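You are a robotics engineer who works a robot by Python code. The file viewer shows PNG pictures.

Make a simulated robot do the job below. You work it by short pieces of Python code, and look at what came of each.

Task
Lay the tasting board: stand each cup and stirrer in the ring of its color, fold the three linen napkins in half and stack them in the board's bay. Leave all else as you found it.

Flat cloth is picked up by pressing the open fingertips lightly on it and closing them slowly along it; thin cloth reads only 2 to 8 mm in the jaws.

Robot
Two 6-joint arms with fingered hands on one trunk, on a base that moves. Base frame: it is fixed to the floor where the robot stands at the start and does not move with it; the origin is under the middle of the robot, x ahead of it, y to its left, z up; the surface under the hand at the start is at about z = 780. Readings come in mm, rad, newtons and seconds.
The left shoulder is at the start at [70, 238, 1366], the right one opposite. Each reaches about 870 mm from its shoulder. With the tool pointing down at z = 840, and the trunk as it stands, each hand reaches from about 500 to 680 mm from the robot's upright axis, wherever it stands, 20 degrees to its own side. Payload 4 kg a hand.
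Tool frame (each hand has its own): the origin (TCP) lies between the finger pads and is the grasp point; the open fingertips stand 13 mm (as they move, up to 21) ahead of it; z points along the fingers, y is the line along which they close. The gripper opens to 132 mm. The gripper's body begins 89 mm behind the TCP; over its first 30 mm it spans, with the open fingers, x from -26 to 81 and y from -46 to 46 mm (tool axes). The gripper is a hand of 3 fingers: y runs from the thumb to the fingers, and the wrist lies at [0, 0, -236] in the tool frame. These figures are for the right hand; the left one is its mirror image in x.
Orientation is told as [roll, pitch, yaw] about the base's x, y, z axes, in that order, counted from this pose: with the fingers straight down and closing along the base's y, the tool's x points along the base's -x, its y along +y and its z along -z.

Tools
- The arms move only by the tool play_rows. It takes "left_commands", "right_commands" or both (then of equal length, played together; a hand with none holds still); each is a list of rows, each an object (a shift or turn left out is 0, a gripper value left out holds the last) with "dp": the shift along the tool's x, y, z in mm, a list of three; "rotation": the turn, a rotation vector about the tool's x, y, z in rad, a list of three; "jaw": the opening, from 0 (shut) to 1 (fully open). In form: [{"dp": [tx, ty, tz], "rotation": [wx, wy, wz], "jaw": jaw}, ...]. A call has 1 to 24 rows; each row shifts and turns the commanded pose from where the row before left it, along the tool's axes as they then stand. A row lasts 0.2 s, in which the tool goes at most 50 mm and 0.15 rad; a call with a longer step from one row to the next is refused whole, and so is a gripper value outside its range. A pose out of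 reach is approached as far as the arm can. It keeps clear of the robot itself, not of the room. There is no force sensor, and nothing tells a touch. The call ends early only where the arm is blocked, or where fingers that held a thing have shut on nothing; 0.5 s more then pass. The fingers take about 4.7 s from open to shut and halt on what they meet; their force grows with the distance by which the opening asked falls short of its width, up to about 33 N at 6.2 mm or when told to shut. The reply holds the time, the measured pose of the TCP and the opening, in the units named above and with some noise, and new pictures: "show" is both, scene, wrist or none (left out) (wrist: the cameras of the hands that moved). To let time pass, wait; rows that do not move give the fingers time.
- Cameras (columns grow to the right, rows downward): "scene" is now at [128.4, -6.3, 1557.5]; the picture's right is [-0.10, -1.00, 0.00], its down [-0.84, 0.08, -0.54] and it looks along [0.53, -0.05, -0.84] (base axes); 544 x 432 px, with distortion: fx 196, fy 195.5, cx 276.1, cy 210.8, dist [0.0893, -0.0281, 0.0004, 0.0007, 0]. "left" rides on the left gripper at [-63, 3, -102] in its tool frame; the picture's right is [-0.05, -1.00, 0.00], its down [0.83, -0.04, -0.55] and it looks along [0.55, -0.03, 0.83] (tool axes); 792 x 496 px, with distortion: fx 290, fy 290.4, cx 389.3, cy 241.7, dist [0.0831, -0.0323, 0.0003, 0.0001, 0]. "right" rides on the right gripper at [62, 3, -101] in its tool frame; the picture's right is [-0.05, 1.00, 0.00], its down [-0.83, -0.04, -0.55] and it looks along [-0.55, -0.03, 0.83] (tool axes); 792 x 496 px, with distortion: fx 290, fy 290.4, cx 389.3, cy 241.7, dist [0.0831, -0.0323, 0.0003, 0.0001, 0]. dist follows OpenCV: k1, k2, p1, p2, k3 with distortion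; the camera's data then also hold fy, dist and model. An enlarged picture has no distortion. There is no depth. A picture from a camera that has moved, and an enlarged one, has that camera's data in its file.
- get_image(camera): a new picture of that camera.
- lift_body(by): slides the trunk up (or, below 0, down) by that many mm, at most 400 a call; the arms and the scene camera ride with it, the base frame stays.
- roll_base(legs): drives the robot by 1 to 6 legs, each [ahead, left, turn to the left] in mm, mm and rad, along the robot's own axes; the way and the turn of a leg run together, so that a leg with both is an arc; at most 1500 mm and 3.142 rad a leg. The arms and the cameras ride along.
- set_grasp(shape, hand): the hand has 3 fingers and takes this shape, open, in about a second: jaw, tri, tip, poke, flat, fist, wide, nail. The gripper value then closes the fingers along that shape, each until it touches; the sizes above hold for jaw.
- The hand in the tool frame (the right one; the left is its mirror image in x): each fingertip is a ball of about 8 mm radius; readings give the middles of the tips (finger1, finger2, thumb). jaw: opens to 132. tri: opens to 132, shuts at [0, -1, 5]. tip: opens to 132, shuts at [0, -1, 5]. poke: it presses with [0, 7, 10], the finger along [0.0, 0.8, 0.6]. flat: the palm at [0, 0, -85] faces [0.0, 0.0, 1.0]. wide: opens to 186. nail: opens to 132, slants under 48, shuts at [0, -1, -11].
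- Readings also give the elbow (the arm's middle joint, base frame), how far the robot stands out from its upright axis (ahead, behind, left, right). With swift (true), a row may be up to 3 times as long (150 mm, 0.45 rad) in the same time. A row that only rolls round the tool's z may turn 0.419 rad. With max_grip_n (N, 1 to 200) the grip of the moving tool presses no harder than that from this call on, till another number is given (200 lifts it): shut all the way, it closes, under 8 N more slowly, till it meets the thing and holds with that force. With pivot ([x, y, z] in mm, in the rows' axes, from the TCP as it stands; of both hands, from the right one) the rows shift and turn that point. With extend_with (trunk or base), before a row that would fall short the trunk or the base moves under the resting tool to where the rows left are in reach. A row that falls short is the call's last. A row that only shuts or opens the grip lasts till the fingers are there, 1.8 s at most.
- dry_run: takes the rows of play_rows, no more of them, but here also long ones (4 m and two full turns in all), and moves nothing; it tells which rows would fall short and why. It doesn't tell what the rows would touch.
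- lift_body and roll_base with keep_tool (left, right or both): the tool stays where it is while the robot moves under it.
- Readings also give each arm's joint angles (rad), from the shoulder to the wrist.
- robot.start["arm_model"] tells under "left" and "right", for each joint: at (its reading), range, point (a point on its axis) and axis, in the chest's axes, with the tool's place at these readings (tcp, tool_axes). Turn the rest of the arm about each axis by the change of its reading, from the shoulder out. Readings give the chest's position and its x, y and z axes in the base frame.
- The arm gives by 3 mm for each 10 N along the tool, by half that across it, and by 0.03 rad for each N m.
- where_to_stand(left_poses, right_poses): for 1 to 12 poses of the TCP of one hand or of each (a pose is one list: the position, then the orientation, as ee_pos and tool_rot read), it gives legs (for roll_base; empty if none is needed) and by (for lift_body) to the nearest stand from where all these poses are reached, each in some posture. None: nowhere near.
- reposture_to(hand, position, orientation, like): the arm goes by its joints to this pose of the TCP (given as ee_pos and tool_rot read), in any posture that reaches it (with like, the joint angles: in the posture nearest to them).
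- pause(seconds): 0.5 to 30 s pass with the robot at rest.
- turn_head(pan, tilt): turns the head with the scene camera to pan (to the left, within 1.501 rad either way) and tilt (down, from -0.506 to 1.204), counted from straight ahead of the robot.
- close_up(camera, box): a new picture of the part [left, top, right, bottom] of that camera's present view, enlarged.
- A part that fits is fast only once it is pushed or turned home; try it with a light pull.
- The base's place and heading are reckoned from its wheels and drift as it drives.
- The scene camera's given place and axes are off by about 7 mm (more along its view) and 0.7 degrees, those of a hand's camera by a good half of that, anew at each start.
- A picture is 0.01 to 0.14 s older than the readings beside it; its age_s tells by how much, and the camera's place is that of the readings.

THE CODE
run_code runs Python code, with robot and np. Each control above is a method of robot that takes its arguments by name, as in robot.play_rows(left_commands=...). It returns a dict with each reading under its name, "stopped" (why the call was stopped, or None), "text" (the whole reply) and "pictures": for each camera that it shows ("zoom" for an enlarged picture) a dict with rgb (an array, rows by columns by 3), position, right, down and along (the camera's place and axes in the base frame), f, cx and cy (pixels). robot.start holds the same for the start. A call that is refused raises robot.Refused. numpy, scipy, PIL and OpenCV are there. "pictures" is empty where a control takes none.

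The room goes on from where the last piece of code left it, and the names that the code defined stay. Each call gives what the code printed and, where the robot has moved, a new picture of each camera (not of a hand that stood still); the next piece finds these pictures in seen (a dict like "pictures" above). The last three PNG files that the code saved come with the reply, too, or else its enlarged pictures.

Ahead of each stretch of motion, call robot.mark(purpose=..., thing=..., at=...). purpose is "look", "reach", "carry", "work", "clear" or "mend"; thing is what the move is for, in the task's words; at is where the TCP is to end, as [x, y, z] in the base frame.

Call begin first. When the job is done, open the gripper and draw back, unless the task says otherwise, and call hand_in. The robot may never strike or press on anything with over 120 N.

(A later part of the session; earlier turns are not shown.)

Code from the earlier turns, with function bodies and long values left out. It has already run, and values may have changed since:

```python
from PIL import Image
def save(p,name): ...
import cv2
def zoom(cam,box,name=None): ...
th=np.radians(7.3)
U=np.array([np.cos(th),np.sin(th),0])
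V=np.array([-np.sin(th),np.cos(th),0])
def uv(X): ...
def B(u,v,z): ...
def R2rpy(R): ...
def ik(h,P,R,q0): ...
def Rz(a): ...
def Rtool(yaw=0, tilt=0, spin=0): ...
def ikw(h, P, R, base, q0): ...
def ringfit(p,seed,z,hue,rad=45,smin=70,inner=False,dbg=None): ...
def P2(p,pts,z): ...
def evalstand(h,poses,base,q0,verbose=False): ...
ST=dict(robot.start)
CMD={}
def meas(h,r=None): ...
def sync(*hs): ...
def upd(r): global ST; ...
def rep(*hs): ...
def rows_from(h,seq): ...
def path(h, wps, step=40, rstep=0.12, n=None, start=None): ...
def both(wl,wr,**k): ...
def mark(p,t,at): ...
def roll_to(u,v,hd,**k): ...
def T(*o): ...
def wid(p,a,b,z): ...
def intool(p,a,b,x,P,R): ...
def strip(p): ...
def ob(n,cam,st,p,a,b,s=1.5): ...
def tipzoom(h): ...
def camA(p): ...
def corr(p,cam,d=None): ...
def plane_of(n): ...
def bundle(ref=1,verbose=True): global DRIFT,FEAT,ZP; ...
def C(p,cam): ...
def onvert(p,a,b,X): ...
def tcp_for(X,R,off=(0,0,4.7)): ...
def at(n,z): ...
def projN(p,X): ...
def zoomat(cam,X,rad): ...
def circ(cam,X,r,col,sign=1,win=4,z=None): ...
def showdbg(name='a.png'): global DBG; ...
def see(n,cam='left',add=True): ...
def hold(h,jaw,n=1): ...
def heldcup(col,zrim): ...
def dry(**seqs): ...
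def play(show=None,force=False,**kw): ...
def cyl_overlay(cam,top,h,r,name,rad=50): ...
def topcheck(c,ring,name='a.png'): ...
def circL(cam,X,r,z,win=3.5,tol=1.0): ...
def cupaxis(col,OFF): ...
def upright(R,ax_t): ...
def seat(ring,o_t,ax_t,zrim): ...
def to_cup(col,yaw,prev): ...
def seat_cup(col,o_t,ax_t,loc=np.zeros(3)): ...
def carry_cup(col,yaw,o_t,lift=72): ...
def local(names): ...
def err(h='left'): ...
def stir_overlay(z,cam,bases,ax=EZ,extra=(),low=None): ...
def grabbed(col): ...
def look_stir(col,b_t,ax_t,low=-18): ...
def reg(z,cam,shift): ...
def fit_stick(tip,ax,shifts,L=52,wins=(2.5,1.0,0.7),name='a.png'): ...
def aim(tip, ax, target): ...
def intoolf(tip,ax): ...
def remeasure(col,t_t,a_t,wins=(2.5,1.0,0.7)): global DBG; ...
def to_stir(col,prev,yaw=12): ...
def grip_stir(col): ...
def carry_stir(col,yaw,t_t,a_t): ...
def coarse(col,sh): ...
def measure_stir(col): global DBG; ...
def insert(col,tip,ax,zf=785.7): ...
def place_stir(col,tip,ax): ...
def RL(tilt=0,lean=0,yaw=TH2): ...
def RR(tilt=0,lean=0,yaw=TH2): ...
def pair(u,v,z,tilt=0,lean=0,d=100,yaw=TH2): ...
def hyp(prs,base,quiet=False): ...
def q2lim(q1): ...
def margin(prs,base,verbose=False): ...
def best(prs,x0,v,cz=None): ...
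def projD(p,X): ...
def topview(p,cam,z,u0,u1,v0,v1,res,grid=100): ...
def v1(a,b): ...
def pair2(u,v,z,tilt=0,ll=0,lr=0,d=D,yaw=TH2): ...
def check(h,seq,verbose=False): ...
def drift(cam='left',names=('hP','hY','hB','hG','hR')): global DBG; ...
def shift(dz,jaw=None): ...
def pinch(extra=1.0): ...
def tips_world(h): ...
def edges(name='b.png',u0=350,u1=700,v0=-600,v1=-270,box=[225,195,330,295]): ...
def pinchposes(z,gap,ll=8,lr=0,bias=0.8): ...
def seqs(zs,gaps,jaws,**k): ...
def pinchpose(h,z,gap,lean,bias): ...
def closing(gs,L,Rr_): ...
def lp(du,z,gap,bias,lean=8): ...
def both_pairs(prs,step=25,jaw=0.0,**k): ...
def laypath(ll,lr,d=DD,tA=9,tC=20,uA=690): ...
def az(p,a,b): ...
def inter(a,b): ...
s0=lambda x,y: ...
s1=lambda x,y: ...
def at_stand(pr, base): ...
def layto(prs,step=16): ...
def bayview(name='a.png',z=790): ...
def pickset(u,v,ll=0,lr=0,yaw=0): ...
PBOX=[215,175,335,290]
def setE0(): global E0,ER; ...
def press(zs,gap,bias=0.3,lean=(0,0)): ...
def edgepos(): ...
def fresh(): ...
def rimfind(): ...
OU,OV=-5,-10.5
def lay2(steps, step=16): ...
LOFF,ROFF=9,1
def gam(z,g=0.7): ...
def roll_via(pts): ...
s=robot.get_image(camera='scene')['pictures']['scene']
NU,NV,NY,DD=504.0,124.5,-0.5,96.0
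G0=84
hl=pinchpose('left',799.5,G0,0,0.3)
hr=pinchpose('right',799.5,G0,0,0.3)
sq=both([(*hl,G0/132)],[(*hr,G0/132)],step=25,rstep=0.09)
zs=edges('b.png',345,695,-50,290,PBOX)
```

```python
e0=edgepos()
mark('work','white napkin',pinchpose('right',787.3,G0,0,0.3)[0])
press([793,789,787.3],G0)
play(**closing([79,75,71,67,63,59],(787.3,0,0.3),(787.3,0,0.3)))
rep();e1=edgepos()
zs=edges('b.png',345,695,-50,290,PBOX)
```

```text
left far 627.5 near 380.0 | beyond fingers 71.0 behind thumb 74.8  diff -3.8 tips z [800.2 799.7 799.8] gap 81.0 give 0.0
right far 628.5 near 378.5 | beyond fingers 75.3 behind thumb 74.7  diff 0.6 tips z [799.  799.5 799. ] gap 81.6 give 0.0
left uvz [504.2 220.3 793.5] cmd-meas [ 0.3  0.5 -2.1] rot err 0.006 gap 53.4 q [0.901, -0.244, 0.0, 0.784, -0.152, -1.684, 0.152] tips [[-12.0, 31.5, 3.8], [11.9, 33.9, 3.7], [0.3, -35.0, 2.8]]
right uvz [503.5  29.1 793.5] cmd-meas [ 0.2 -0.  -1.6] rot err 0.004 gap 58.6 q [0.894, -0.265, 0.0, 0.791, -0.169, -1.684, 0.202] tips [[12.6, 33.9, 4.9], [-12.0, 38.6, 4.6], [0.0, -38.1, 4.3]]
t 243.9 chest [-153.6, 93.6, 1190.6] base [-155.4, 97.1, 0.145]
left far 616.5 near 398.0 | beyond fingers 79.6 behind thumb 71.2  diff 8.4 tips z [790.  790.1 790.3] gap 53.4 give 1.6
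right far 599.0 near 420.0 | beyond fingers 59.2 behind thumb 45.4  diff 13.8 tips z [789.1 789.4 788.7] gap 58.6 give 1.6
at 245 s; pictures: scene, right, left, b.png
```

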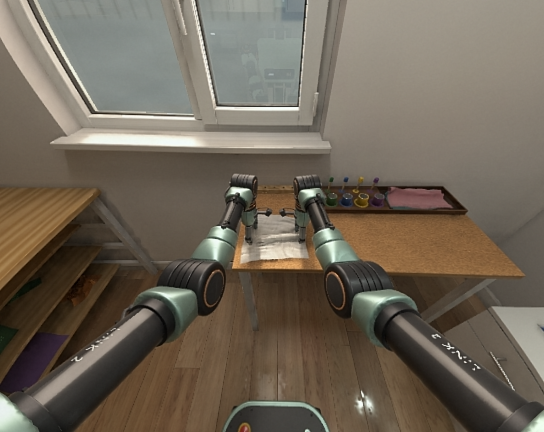

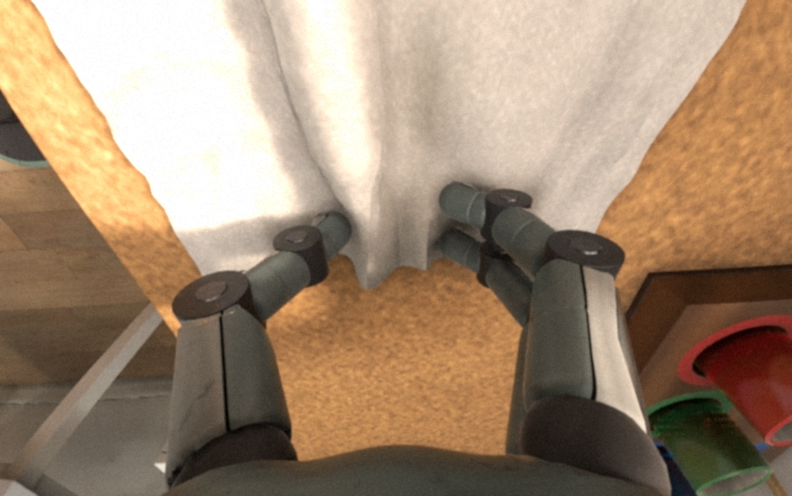

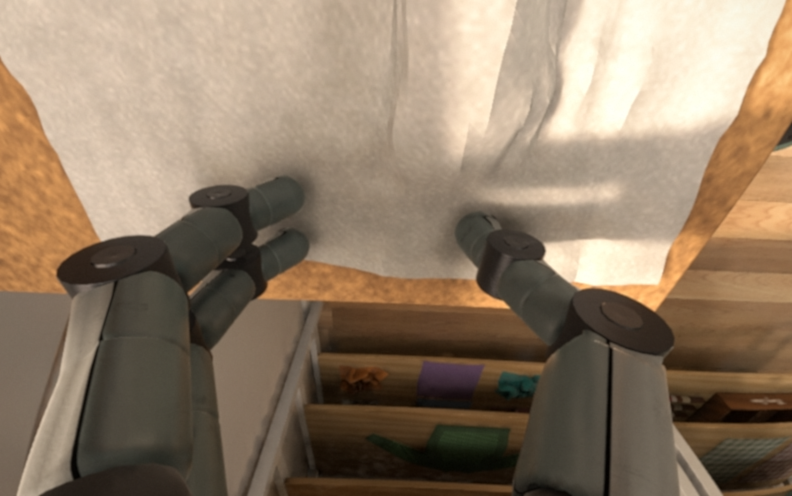

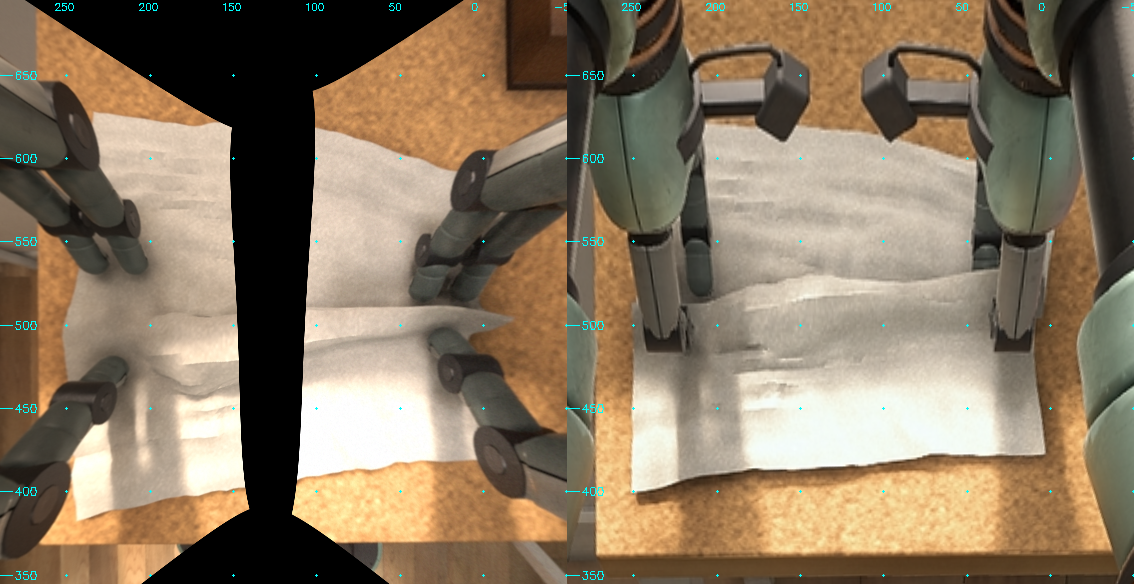

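```python
r=robot.get_image(camera='right')
print(r.keys());print(r['text'][:1500])
```

```text
dict_keys(['stopped', 'text', 'taken', 'pictures'])
taken
at 245 s; pictures: none, as the robot has not moved
```

```python
r=upd(robot.pause(seconds=0.5));rep();e1=edgepos()
for h in CMD: print(tips_world(h))
for h in ('left','right'):
    p=robot.get_image(camera=h)['pictures'][h];pc=C(p,h);P,R=meas(h)
    X=np.array([P+R@np.array(t) for t in ST[h+'_fingertips']]);q=projD(pc,X)
    im=np.asarray(p['rgb']).astype('uint8').copy()
    for x,y in q: cv2.circle(im,(int(x),int(y)),3,(255,0,0),-1)
    Image.fromarray(im).save(h[0]+'.png')
```

```text
left uvz [505.7 220.3 794.7] cmd-meas [-1.2  0.5 -3.3] rot err 0.002 gap 61.1 q [0.901, -0.244, 0.0, 0.789, -0.154, -1.684, 0.152] tips [[-12.2, 38.1, 5.1], [11.4, 37.2, 5.0], [0.2, -40.3, 3.2]]
right uvz [504.4  29.1 794. ] cmd-meas [-0.7 -0.1 -2.1] rot err 0.002 gap 65.9 q [0.892, -0.265, 0.0, 0.796, -0.171, -1.684, 0.202] tips [[11.7, 39.3, 6.0], [-11.6, 37.1, 4.9], [0.4, -46.2, 3.7]]
t 245.9 chest [-153.2, 93.7, 1190.6] base [-155.4, 97.1, 0.145]
left far 625.0 near 378.0 | beyond fingers 81.6 behind thumb 87.5  diff -5.9 tips z [790.2 790.3 790.9] gap 61.1 give 2.8
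right far 621.0 near 391.0 | beyond fingers 78.3 behind thumb 67.3  diff 11.1 tips z [788.7 789.7 789.5] gap 65.9 give 2.1
[[543.7 207.7 790.2]
 [543.1 231.3 790.3]
 [465.5 221.  790.9]]
[[543.9  40.6 788.7]
 [541.5  17.3 789.7]
 [458.3  29.9 789.5]]
at 246 s; pictures: scene, right, l.png, r.png
```

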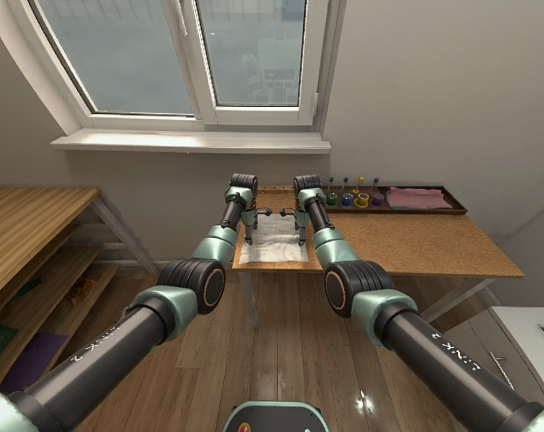

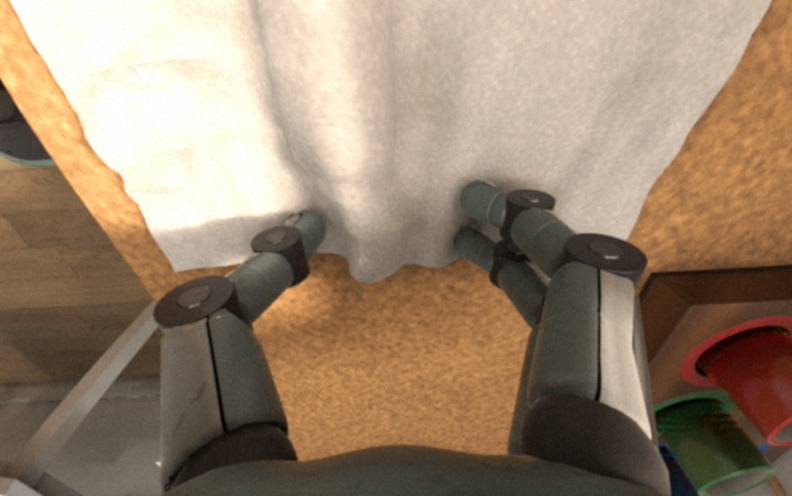

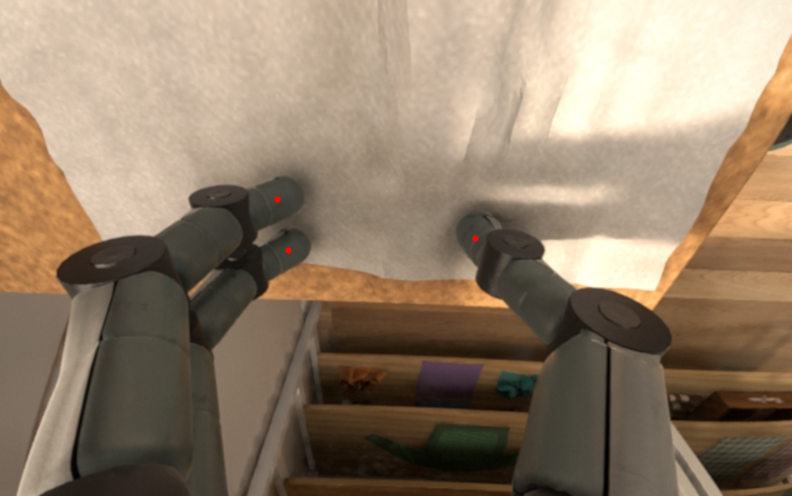

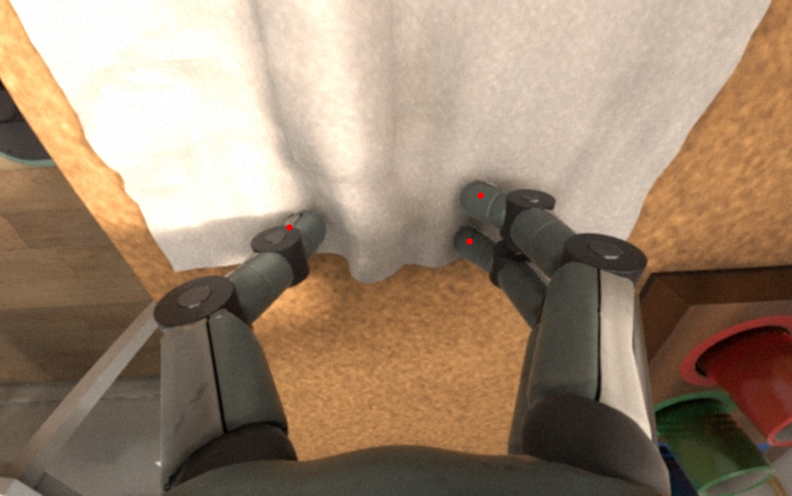

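```python
gs=[55,51,47,43,39,35]
sq=closing(gs,(787.3,0,0.6),(788.2,0,0.3))
sq['left']=[(P+U*1.5*(i+1),R,j) for i,(P,R,j) in enumerate(sq['left'])]
play(**sq)
rep();e1=edgepos()
zs=edges('b.png',345,695,-50,290,PBOX)
```

```text
left uvz [515.2 220.  794.9] cmd-meas [-1.8  0.8 -3.5] rot err 0.002 gap 35.2 q [0.937, -0.239, 0.0, 0.723, -0.147, -1.642, 0.159] tips [[-12.4, 26.0, 4.6], [11.5, 26.4, 4.8], [0.2, -24.9, 3.6]]
right uvz [504.5  29.  794. ] cmd-meas [-0.8  0.  -1.2] rot err 0.002 gap 35.2 q [0.883, -0.267, 0.0, 0.812, -0.175, -1.684, 0.201] tips [[11.5, 25.6, 5.1], [-12.1, 25.6, 5.2], [0.5, -25.6, 4.2]]
t 248.0 chest [-152.7, 93.9, 1190.6] base [-155.3, 97.1, 0.145]
left far 624.0 near 402.5 | beyond fingers 82.5 behind thumb 87.9  diff -5.5 tips z [791.  790.8 790.6] gap 35.2 give 3.0
right far 604.0 near 417.0 | beyond fingers 73.8 behind thumb 62.0  diff 11.8 tips z [789.5 789.4 789.2] gap 35.2 give 1.2
at 248 s; pictures: scene, right, left, b.png
```

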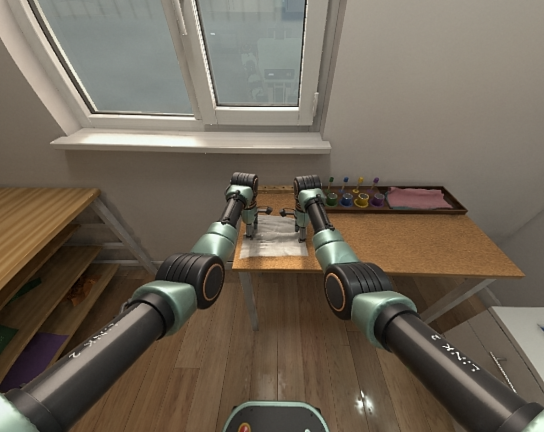

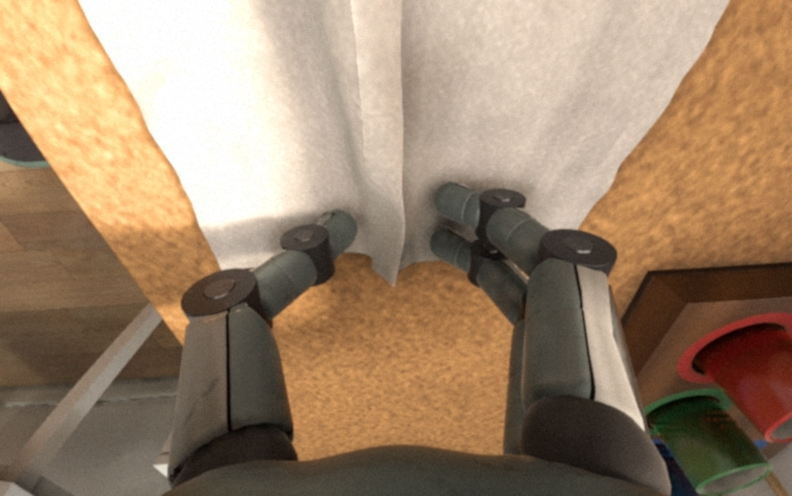

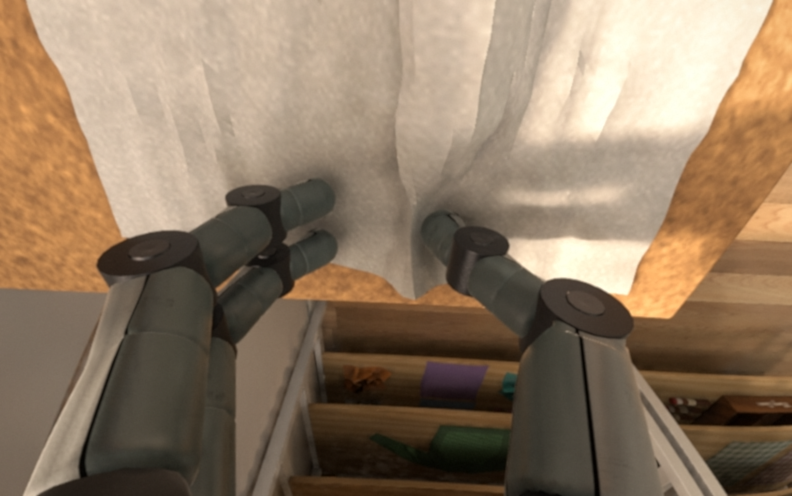

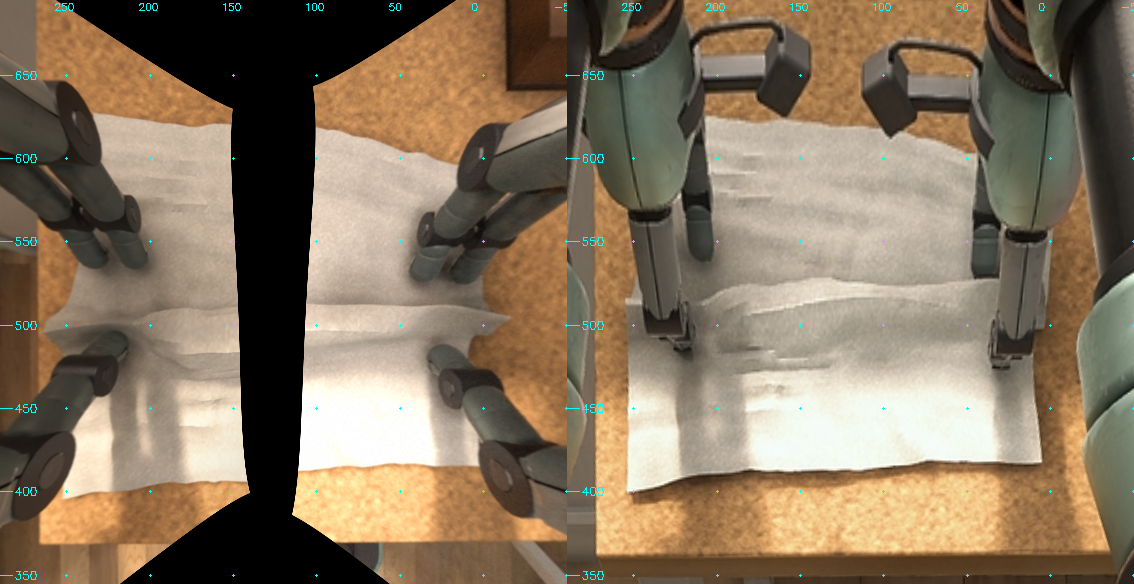

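```python
sq={'left':[(pinchpose('left',787.5,g,0,0.3)[0]+U*(9+1.0*(i+1)),pinchpose('left',787.5,g,0,0.3)[1],0.0) for i,g in enumerate([31,27,23,20,20,20])],
    'right':[(*pinchpose('right',789.0,g,0,-1.2),0.0) for g in [31,27,23,20,20,20]]}
for h in sq: sq[h]=sq[h]+[sq[h][-1]]*2
try: play(**sq)
except Exception as e: print('EXC',e)
rep();e1=edgepos()
zs=edges('b.png',345,695,-50,290,PBOX)
```

```text
left uvz [519.6 219.9 795.4] cmd-meas [-0.3  1.  -3.8] rot err 0.005 gap 12.2 q [0.974, -0.236, 0.0, 0.656, -0.138, -1.614, 0.164] tips [[-12.0, 1.8, 5.3], [12.3, -0.5, 4.9], [-0.1, -29.1, 3.5]]
right uvz [504.6  29.4 796.2] cmd-meas [-0.9 -0.4 -2.6] rot err 0.007 gap 0.0 q [0.922, -0.262, 0.0, 0.75, -0.159, -1.684, 0.208] tips [[11.7, 5.9, 6.1], [-11.8, 9.1, 7.0], [-0.3, -11.2, 5.2]]
t 250.1 chest [-153.7, 93.9, 1190.6] base [-155.3, 97.1, 0.145]
left far 626.5 near 404.5 | beyond fingers 106.1 behind thumb 86.2  diff 19.9 tips z [790.2 790.5 791.1] gap 12.2 give 3.3
right far 595.0 near 424.0 | beyond fingers 82.9 behind thumb 69.4  diff 13.5 tips z [790.1 789.2 791. ] gap 0.0 give 2.7
at 251 s; pictures: scene, right, left, b.png
```

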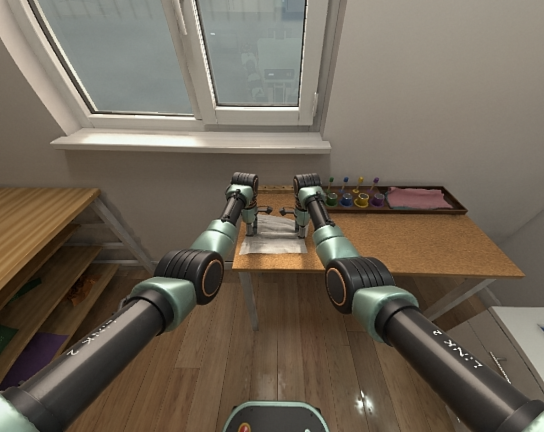

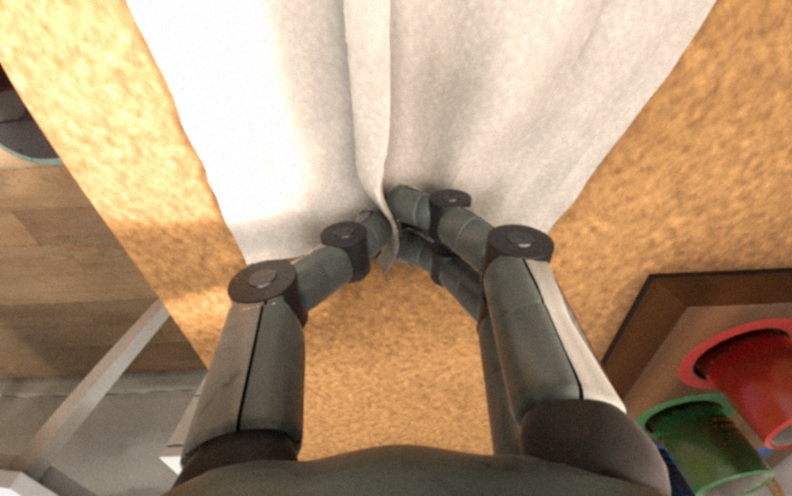

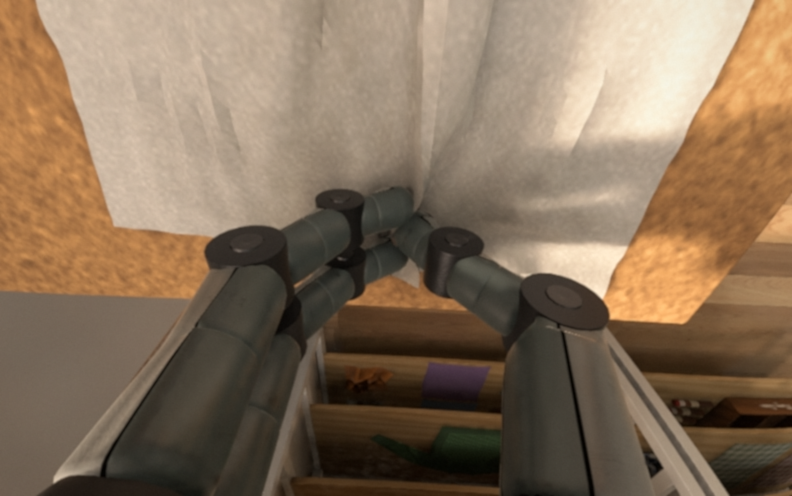

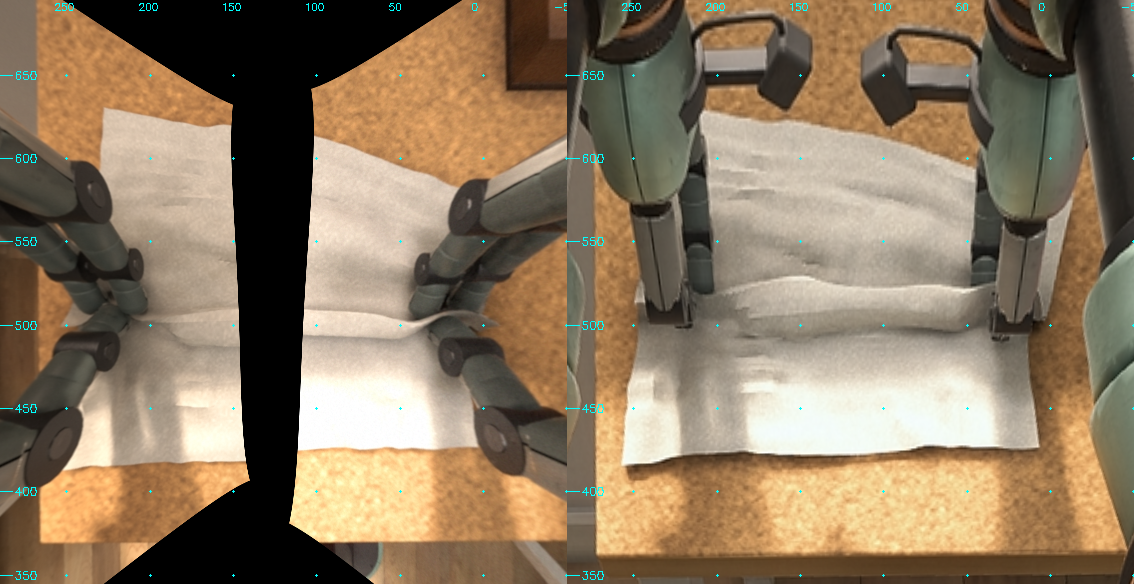

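```python
r=upd(robot.pause(seconds=0.5));rep();e1=edgepos()
for h in CMD: print(tips_world(h))
zl=zoom('left',[300,130,520,320]);zr=zoom('right',[290,130,510,320])
a=np.asarray(zl['rgb']).astype('uint8');b=np.asarray(zr['rgb']).astype('uint8')
Image.fromarray(np.hstack([a,b])).save('a.png')
zs=edges('b.png',345,695,-50,290,PBOX)
```

```text
left uvz [520.  219.8 792.5] cmd-meas [-0.6  1.  -0.9] rot err 0.002 gap 4.5 q [0.963, -0.236, 0.0, 0.667, -0.14, -1.609, 0.164] tips [[-12.3, -5.5, 1.5], [12.0, -4.9, 3.0], [-0.5, -13.9, 0.4]]
right uvz [504.9  29.7 795.9] cmd-meas [-1.1 -0.6 -2.3] rot err 0.007 gap 0.0 q [0.92, -0.262, 0.0, 0.754, -0.157, -1.688, 0.208] tips [[11.7, 5.1, 5.7], [-12.1, 7.0, 5.1], [-0.2, -7.5, 4.2]]
t 251.6 chest [-152.8, 94.0, 1190.5] base [-155.3, 97.1, 0.145]
left far 627.0 near 418.0 | beyond fingers 112.1 behind thumb 88.2  diff 23.9 tips z [790.8 789.3 791.7] gap 4.5 give 0.4
right far 593.5 near 426.0 | beyond fingers 82.6 behind thumb 71.4  diff 11.2 tips z [790.2 790.8 791.7] gap 0.0 give 2.4
[[514.5 207.6 790.8]
 [515.4 231.9 789.3]
 [506.2 219.4 791.7]]
[[510.   41.4 790.2]
 [511.8  17.6 790.8]
 [497.4  29.5 791.7]]
at 252 s; pictures: scene, a.png, b.png
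```

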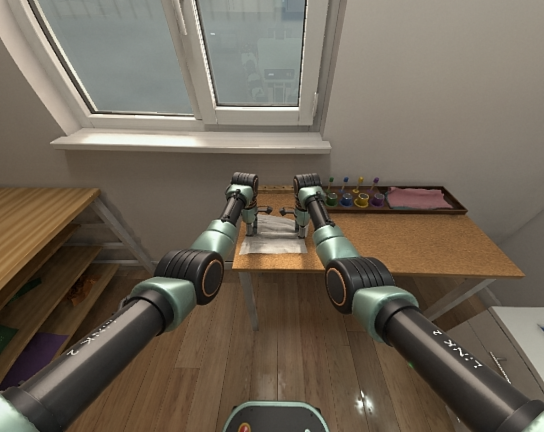

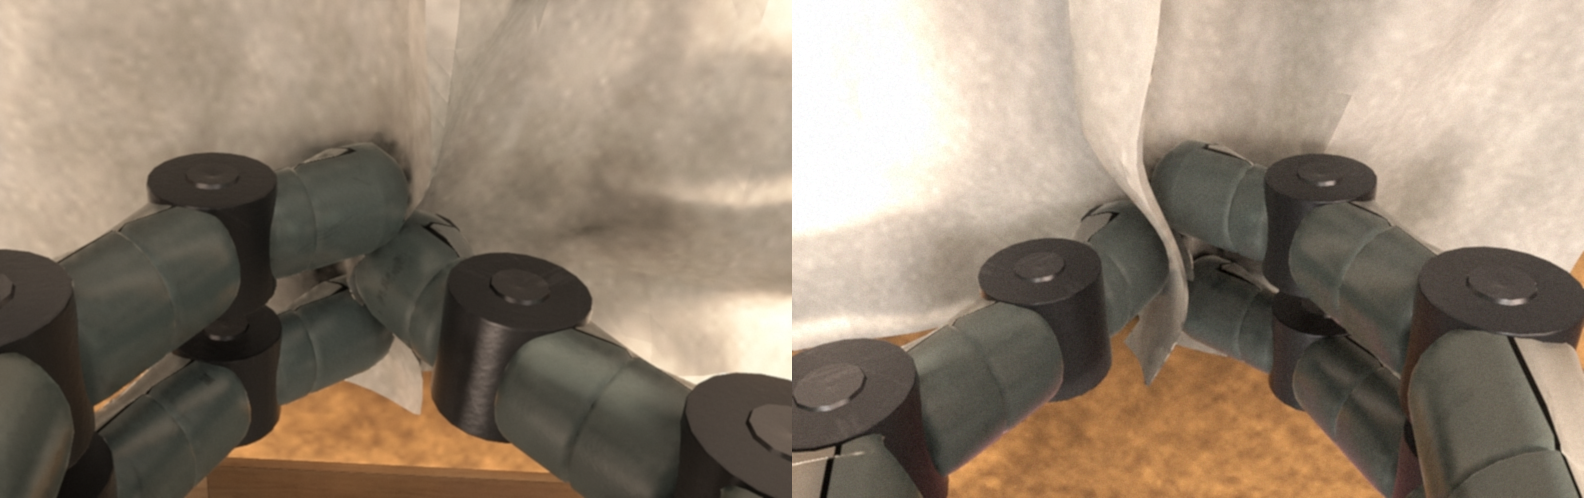

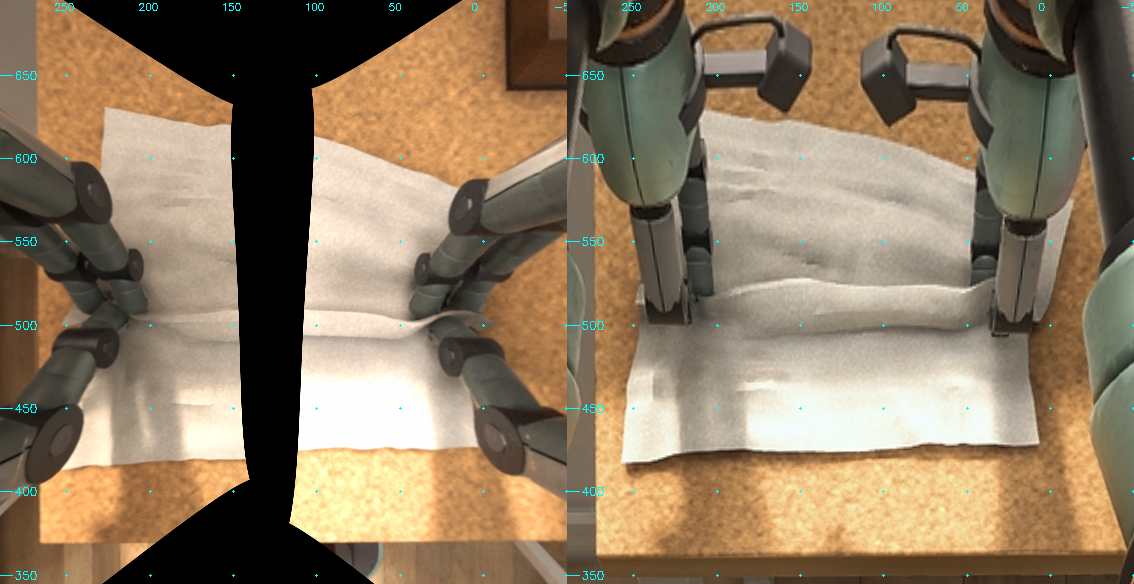

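```python
def lp(uc,z,gap,bias):
    P,R=pinchpose('left',z,gap,0,bias);return P+U*(uc-NU),R
mark('mend','white napkin',lp(516,795,38,-1.5)[0])
play(left=[(*lp(518,793,38,-1.5),38/132),(*lp(516,795,38,-1.5),38/132)]+[(*lp(516,795,38,-1.5),38/132)]*5)
rep();e1=edgepos();print(tips_world('left'))
zl=zoom('left',[270,110,550,330])
zs=edges('b.png',345,695,-50,290,PBOX)
Image.fromarray(np.asarray(zl['rgb']).astype('uint8')).save('a.png')
```

```text
left uvz [517.6 220.4 799.2] cmd-meas [-1.   0.4 -0.1] rot err 0.004 gap 38.4 q [1.021, -0.23, 0.0, 0.585, -0.117, -1.627, 0.169] tips [[-11.6, 26.9, 5.1], [12.2, 26.2, 5.7], [0.3, -28.7, 4.6]]
right uvz [505.   29.7 795.9] cmd-meas [-1.2 -0.6 -2.3] rot err 0.007 gap 0.0 q [0.918, -0.262, 0.0, 0.756, -0.157, -1.688, 0.208] tips [[11.7, 5.1, 5.7], [-12.1, 7.0, 5.1], [-0.2, -7.5, 4.2]]
t 253.0 chest [-152.5, 94.1, 1190.5] base [-155.4, 97.1, 0.145]
left far 628.0 near 418.5 | beyond fingers 83.9 behind thumb 70.3  diff 13.6 tips z [793.7 793.1 795. ] gap 38.4 give -0.3
right far 593.5 near 426.5 | beyond fingers 82.5 behind thumb 71.0  diff 11.5 tips z [790.2 790.8 791.7] gap 0.0 give 2.4
[[544.3 208.5 793.7]
 [543.8 232.3 793.1]
 [488.8 221.  795. ]]
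at 253 s; pictures: scene, left, b.png, a.png
```

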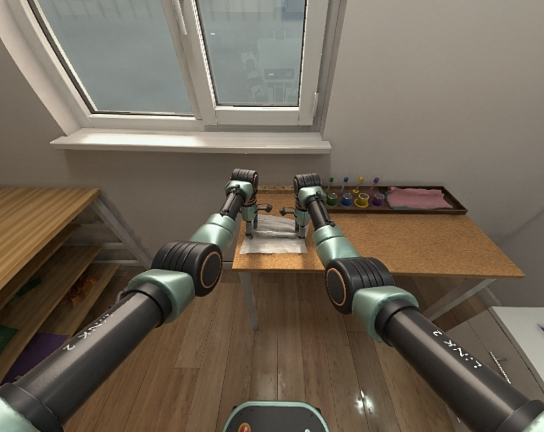

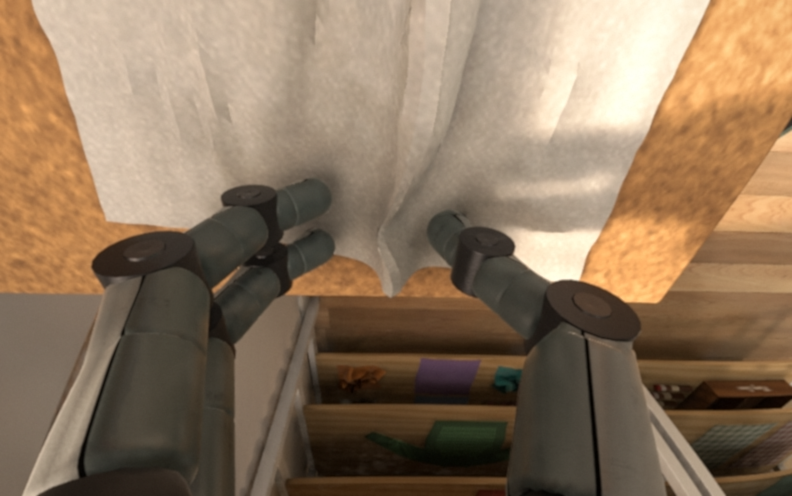

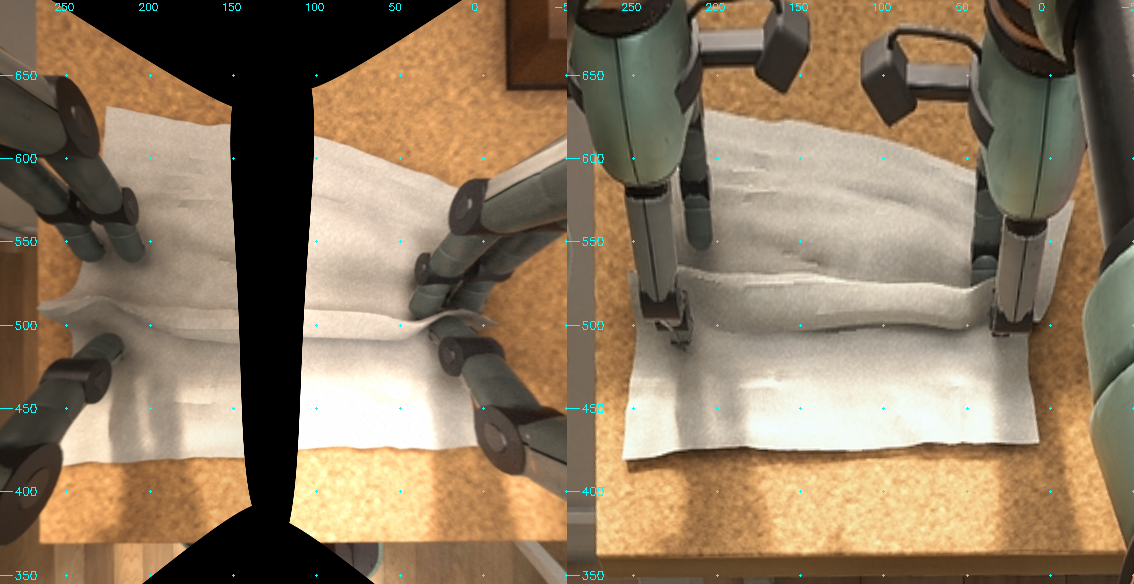

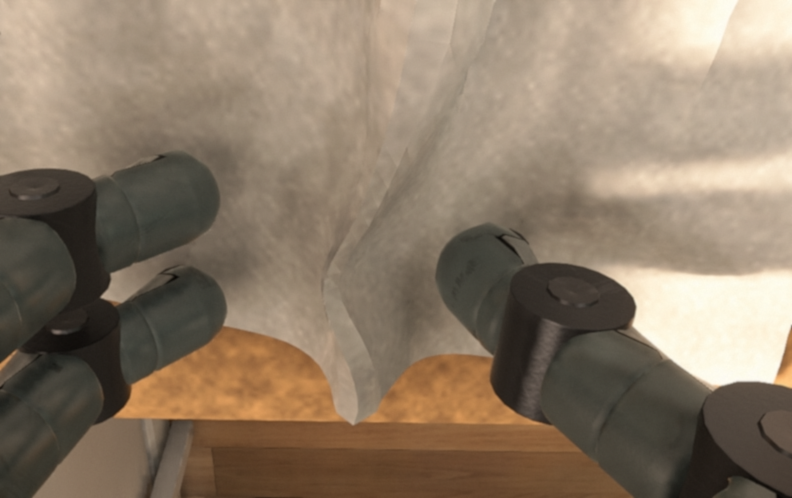

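```python
rows=[(*lp(516,791.5,38,-2.3),None),(*lp(516,789.8,38,-2.3),None)]
rows+=[(*lp(516-1.2*(i+1),789.8,max(g,20),-2.3),g/132) for i,g in enumerate([34,30,26,22,18])]
play(left=rows)
rep();e1=edgepos();print(tips_world('left'))
zl=zoom('left',[270,110,550,330])
zs=edges('b.png',345,695,-50,290,PBOX)
Image.fromarray(np.asarray(zl['rgb']).astype('uint8')).save('a.png')
```

```text
left uvz [512.3 220.2 795.1] cmd-meas [-1.6  0.6 -1.2] rot err 0.003 gap 10.9 q [1.031, -0.229, 0.0, 0.552, -0.11, -1.63, 0.175] tips [[-12.0, 7.8, 3.5], [12.4, 7.1, 2.7], [-0.1, -6.1, -0.1]]
right uvz [504.9  29.6 795.9] cmd-meas [-1.1 -0.5 -2.3] rot err 0.007 gap 0.0 q [0.92, -0.262, 0.0, 0.754, -0.157, -1.688, 0.208] tips [[11.7, 5.1, 5.7], [-12.1, 7.0, 5.1], [-0.2, -7.5, 4.2]]
t 254.9 chest [-152.6, 94.0, 1190.5] base [-155.4, 97.1, 0.145]
left far 624.0 near 427.0 | beyond fingers 104.3 behind thumb 79.2  diff 25.1 tips z [791.3 792.1 795.4] gap 10.9 give 0.8
right far 592.5 near 427.0 | beyond fingers 81.6 behind thumb 70.3  diff 11.3 tips z [790.2 790.8 791.7] gap 0.0 give 2.4
[[519.9 208.1 791.3]
 [519.4 232.5 792.1]
 [506.2 220.1 795.4]]
at 255 s; pictures: scene, left, b.png, a.png
```

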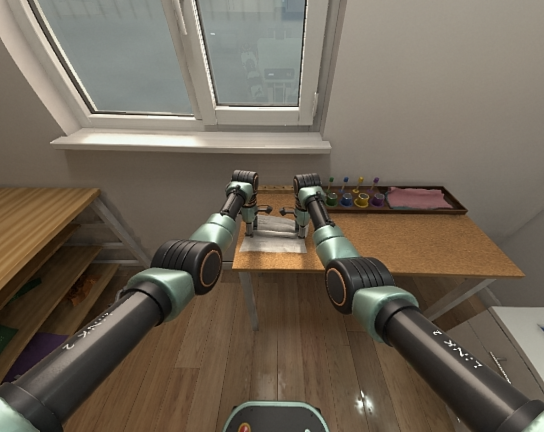

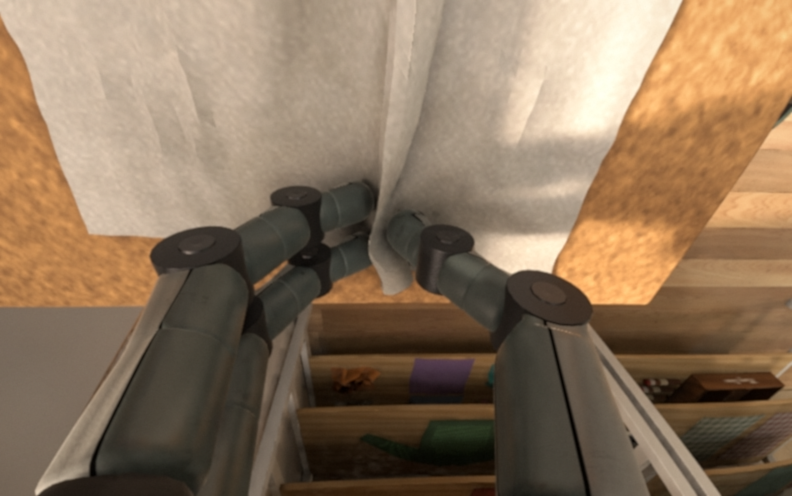

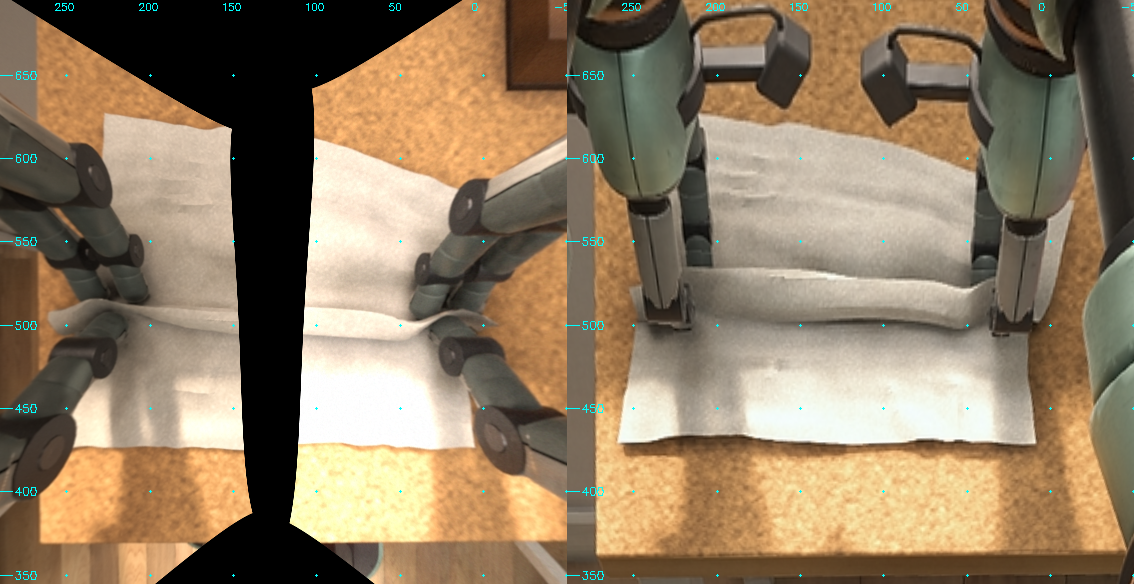

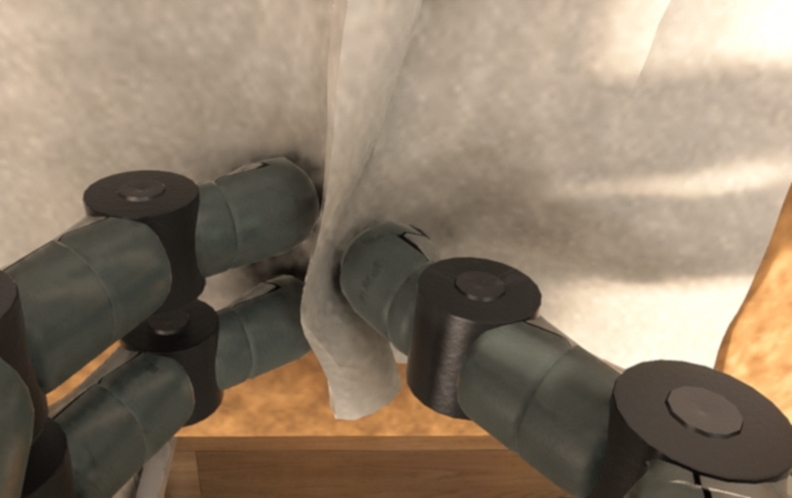

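```python
def lp2(uc,dv,z,gap,bias):
    P,R=lp(uc,z,gap,bias);return P+V*dv,R
rows=[(*lp2(514,0,793.5,28,-1.5),28/132),(*lp2(519,-0.5,793.5,28,-1.5),28/132),(*lp2(522,-1,792.5,28,-1.5),28/132),(*lp2(522,-1,790,28,-1.5),28/132),(*lp2(522,-1,788.8,28,-1.5),28/132)]
rows+=[(*lp2(522+2.3*(i+1),-1-0.2*i,788.8,20,-1.2),g/132) for i,g in enumerate([24,20,16,0,0,0])]
rows+=[rows[-1]]*3
mark('mend','white napkin',rows[-1][0])
try: play(left=rows)
except Exception as e: print('EXC',e)
rep();e1=edgepos();print(tips_world('left'))
zl=zoom('left',[270,110,550,330])
zs=edges('b.png',345,695,-50,290,PBOX)
Image.fromarray(np.asarray(zl['rgb']).astype('uint8')).save('a.png')
```

```text
DRY: left hand would fall short: row 9 (row 9: the arm is stretched; short by 4.0 mm and 0.0 rad; the last pose is in reach with the trunk moved by -50.0 mm; with extend_with the robot looks for a place from which the rows are in reach)
left fingertips at the last pose, as now bent (base frame): [[517.0, 274.0, 789.0], [512.0, 298.0, 789.0], [494.0, 284.0, 790.0]]
EXC 
left uvz [512.3 220.2 795.1] cmd-meas [-1.6  0.6 -1.2] rot err 0.003 gap 10.9 q [1.031, -0.229, 0.0, 0.552, -0.11, -1.63, 0.175] tips [[-12.0, 7.8, 3.5], [12.4, 7.1, 2.7], [-0.1, -6.1, -0.1]]
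right uvz [504.9  29.6 795.9] cmd-meas [-1.1 -0.5 -2.3] rot err 0.007 gap 0.0 q [0.92, -0.262, 0.0, 0.754, -0.157, -1.688, 0.208] tips [[11.7, 5.1, 5.7], [-12.1, 7.0, 5.1], [-0.2, -7.5, 4.2]]
t 254.9 chest [-152.6, 94.0, 1190.5] base [-155.4, 97.1, 0.145]
left far 624.5 near 427.5 | beyond fingers 104.8 behind thumb 78.7  diff 26.1 tips z [791.3 792.1 795.4] gap 10.9 give 0.8
right far 592.5 near 427.0 | beyond fingers 81.6 behind thumb 70.3  diff 11.3 tips z [790.2 790.8 791.7] gap 0.0 give 2.4
[[519.9 208.1 791.3]
 [519.4 232.5 792.1]
 [506.2 220.1 795.4]]
at 255 s; pictures: scene, b.png, a.png
```

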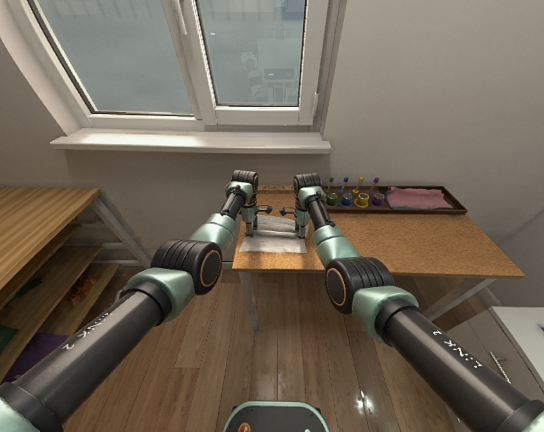

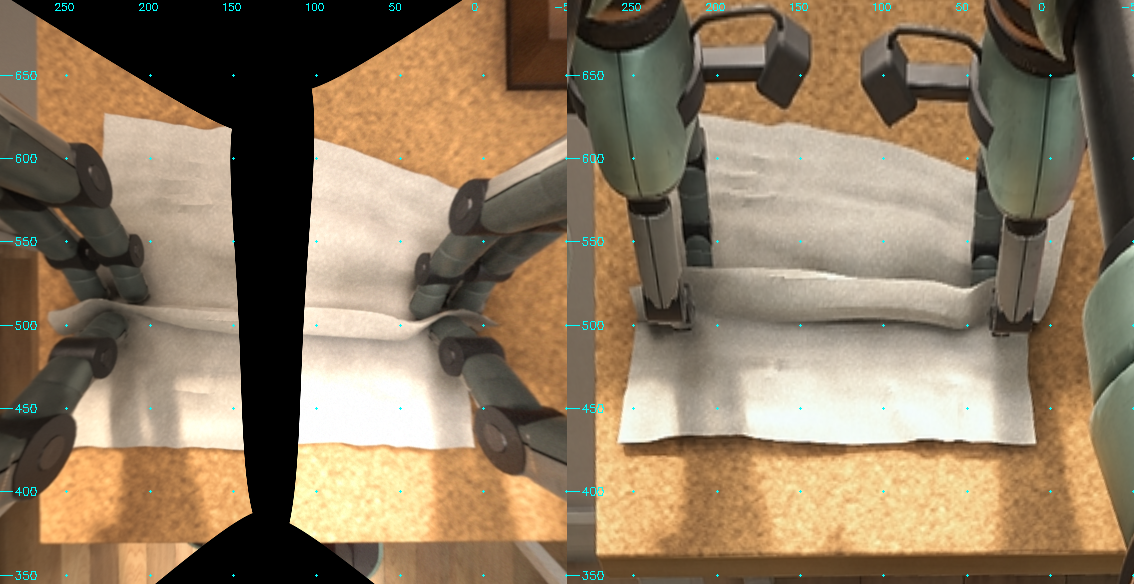

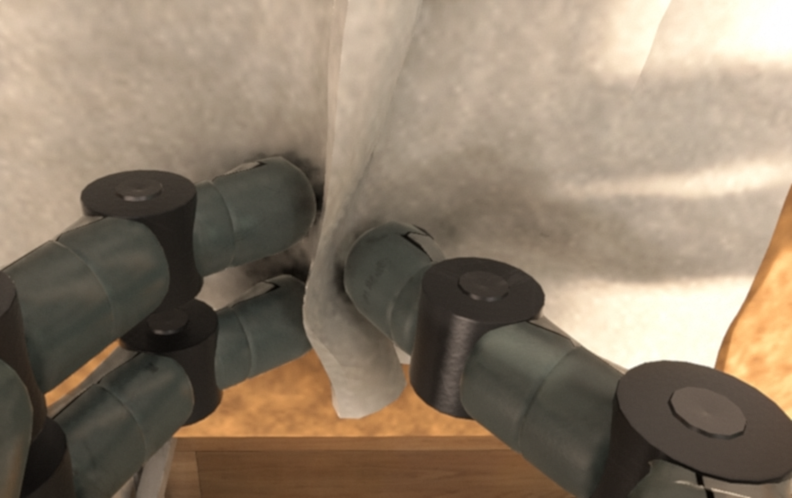

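```python
rows=[(*lp2(514,0,793.5,28,-1.3),28/132),(*lp2(518.5,-0.5,793.5,28,-1.2),28/132),(*lp2(521,-1,792.5,28,-1.0),28/132),(*lp2(521,-1,790,28,-1.0),28/132),(*lp2(521,-1,788.6,28,-1.0),28/132)]
rows+=[(*lp2(521+2.2*(i+1),-1-0.2*i,788.6,20,b),g/132) for i,(g,b) in enumerate(zip([24,20,16,0,0,0],[-0.7,-0.35,0,0.35,0.7,1.0]))]
rows+=[rows[-1]]*3
check('left',rows)
mark('mend','white napkin',rows[-1][0])
try: play(left=rows)
except Exception as e: print('EXC',e)
rep();e1=edgepos();print(tips_world('left'))
zl=zoom('left',[270,110,550,330])
zs=edges('b.png',345,695,-50,290,PBOX)
Image.fromarray(np.asarray(zl['rgb']).astype('uint8')).save('a.png')
```

```text
left n 14 err 0.0 margin 0.17 body 0.109 maxdq 0.07 q [1.08, -0.22, 0.0, 0.44, -0.11, -1.48, 0.18]
left uvz [535.2 218.4 793.4] cmd-meas [-0.7  0.4 -0.7] rot err 0.002 gap 10.9 q [1.049, -0.229, 0.0, 0.511, -0.122, -1.518, 0.18] tips [[-12.4, 6.7, 2.5], [12.6, 6.9, 2.1], [-0.5, -2.9, -2.3]]
right uvz [504.9  29.7 795.9] cmd-meas [-1.1 -0.6 -2.3] rot err 0.007 gap 0.0 q [0.92, -0.262, 0.0, 0.756, -0.157, -1.688, 0.208] tips [[11.7, 5.1, 5.7], [-12.1, 7.0, 5.1], [-0.2, -7.5, 4.2]]
t 259.2 chest [-152.5, 93.9, 1190.5] base [-155.4, 97.1, 0.145]
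left far 624.0 near 442.5 | beyond fingers 81.9 behind thumb 89.7  diff -7.8 tips z [791.3 791.6 795.6] gap 10.9 give 0.2
right far 593.5 near 426.5 | beyond fingers 82.6 behind thumb 70.9  diff 11.7 tips z [790.2 790.8 791.7] gap 0.0 give 2.4
[[541.9 205.9 791.3]
 [542.3 230.9 791.6]
 [532.2 217.9 795.6]]
at 259 s; pictures: scene, left, b.png, a.png
```

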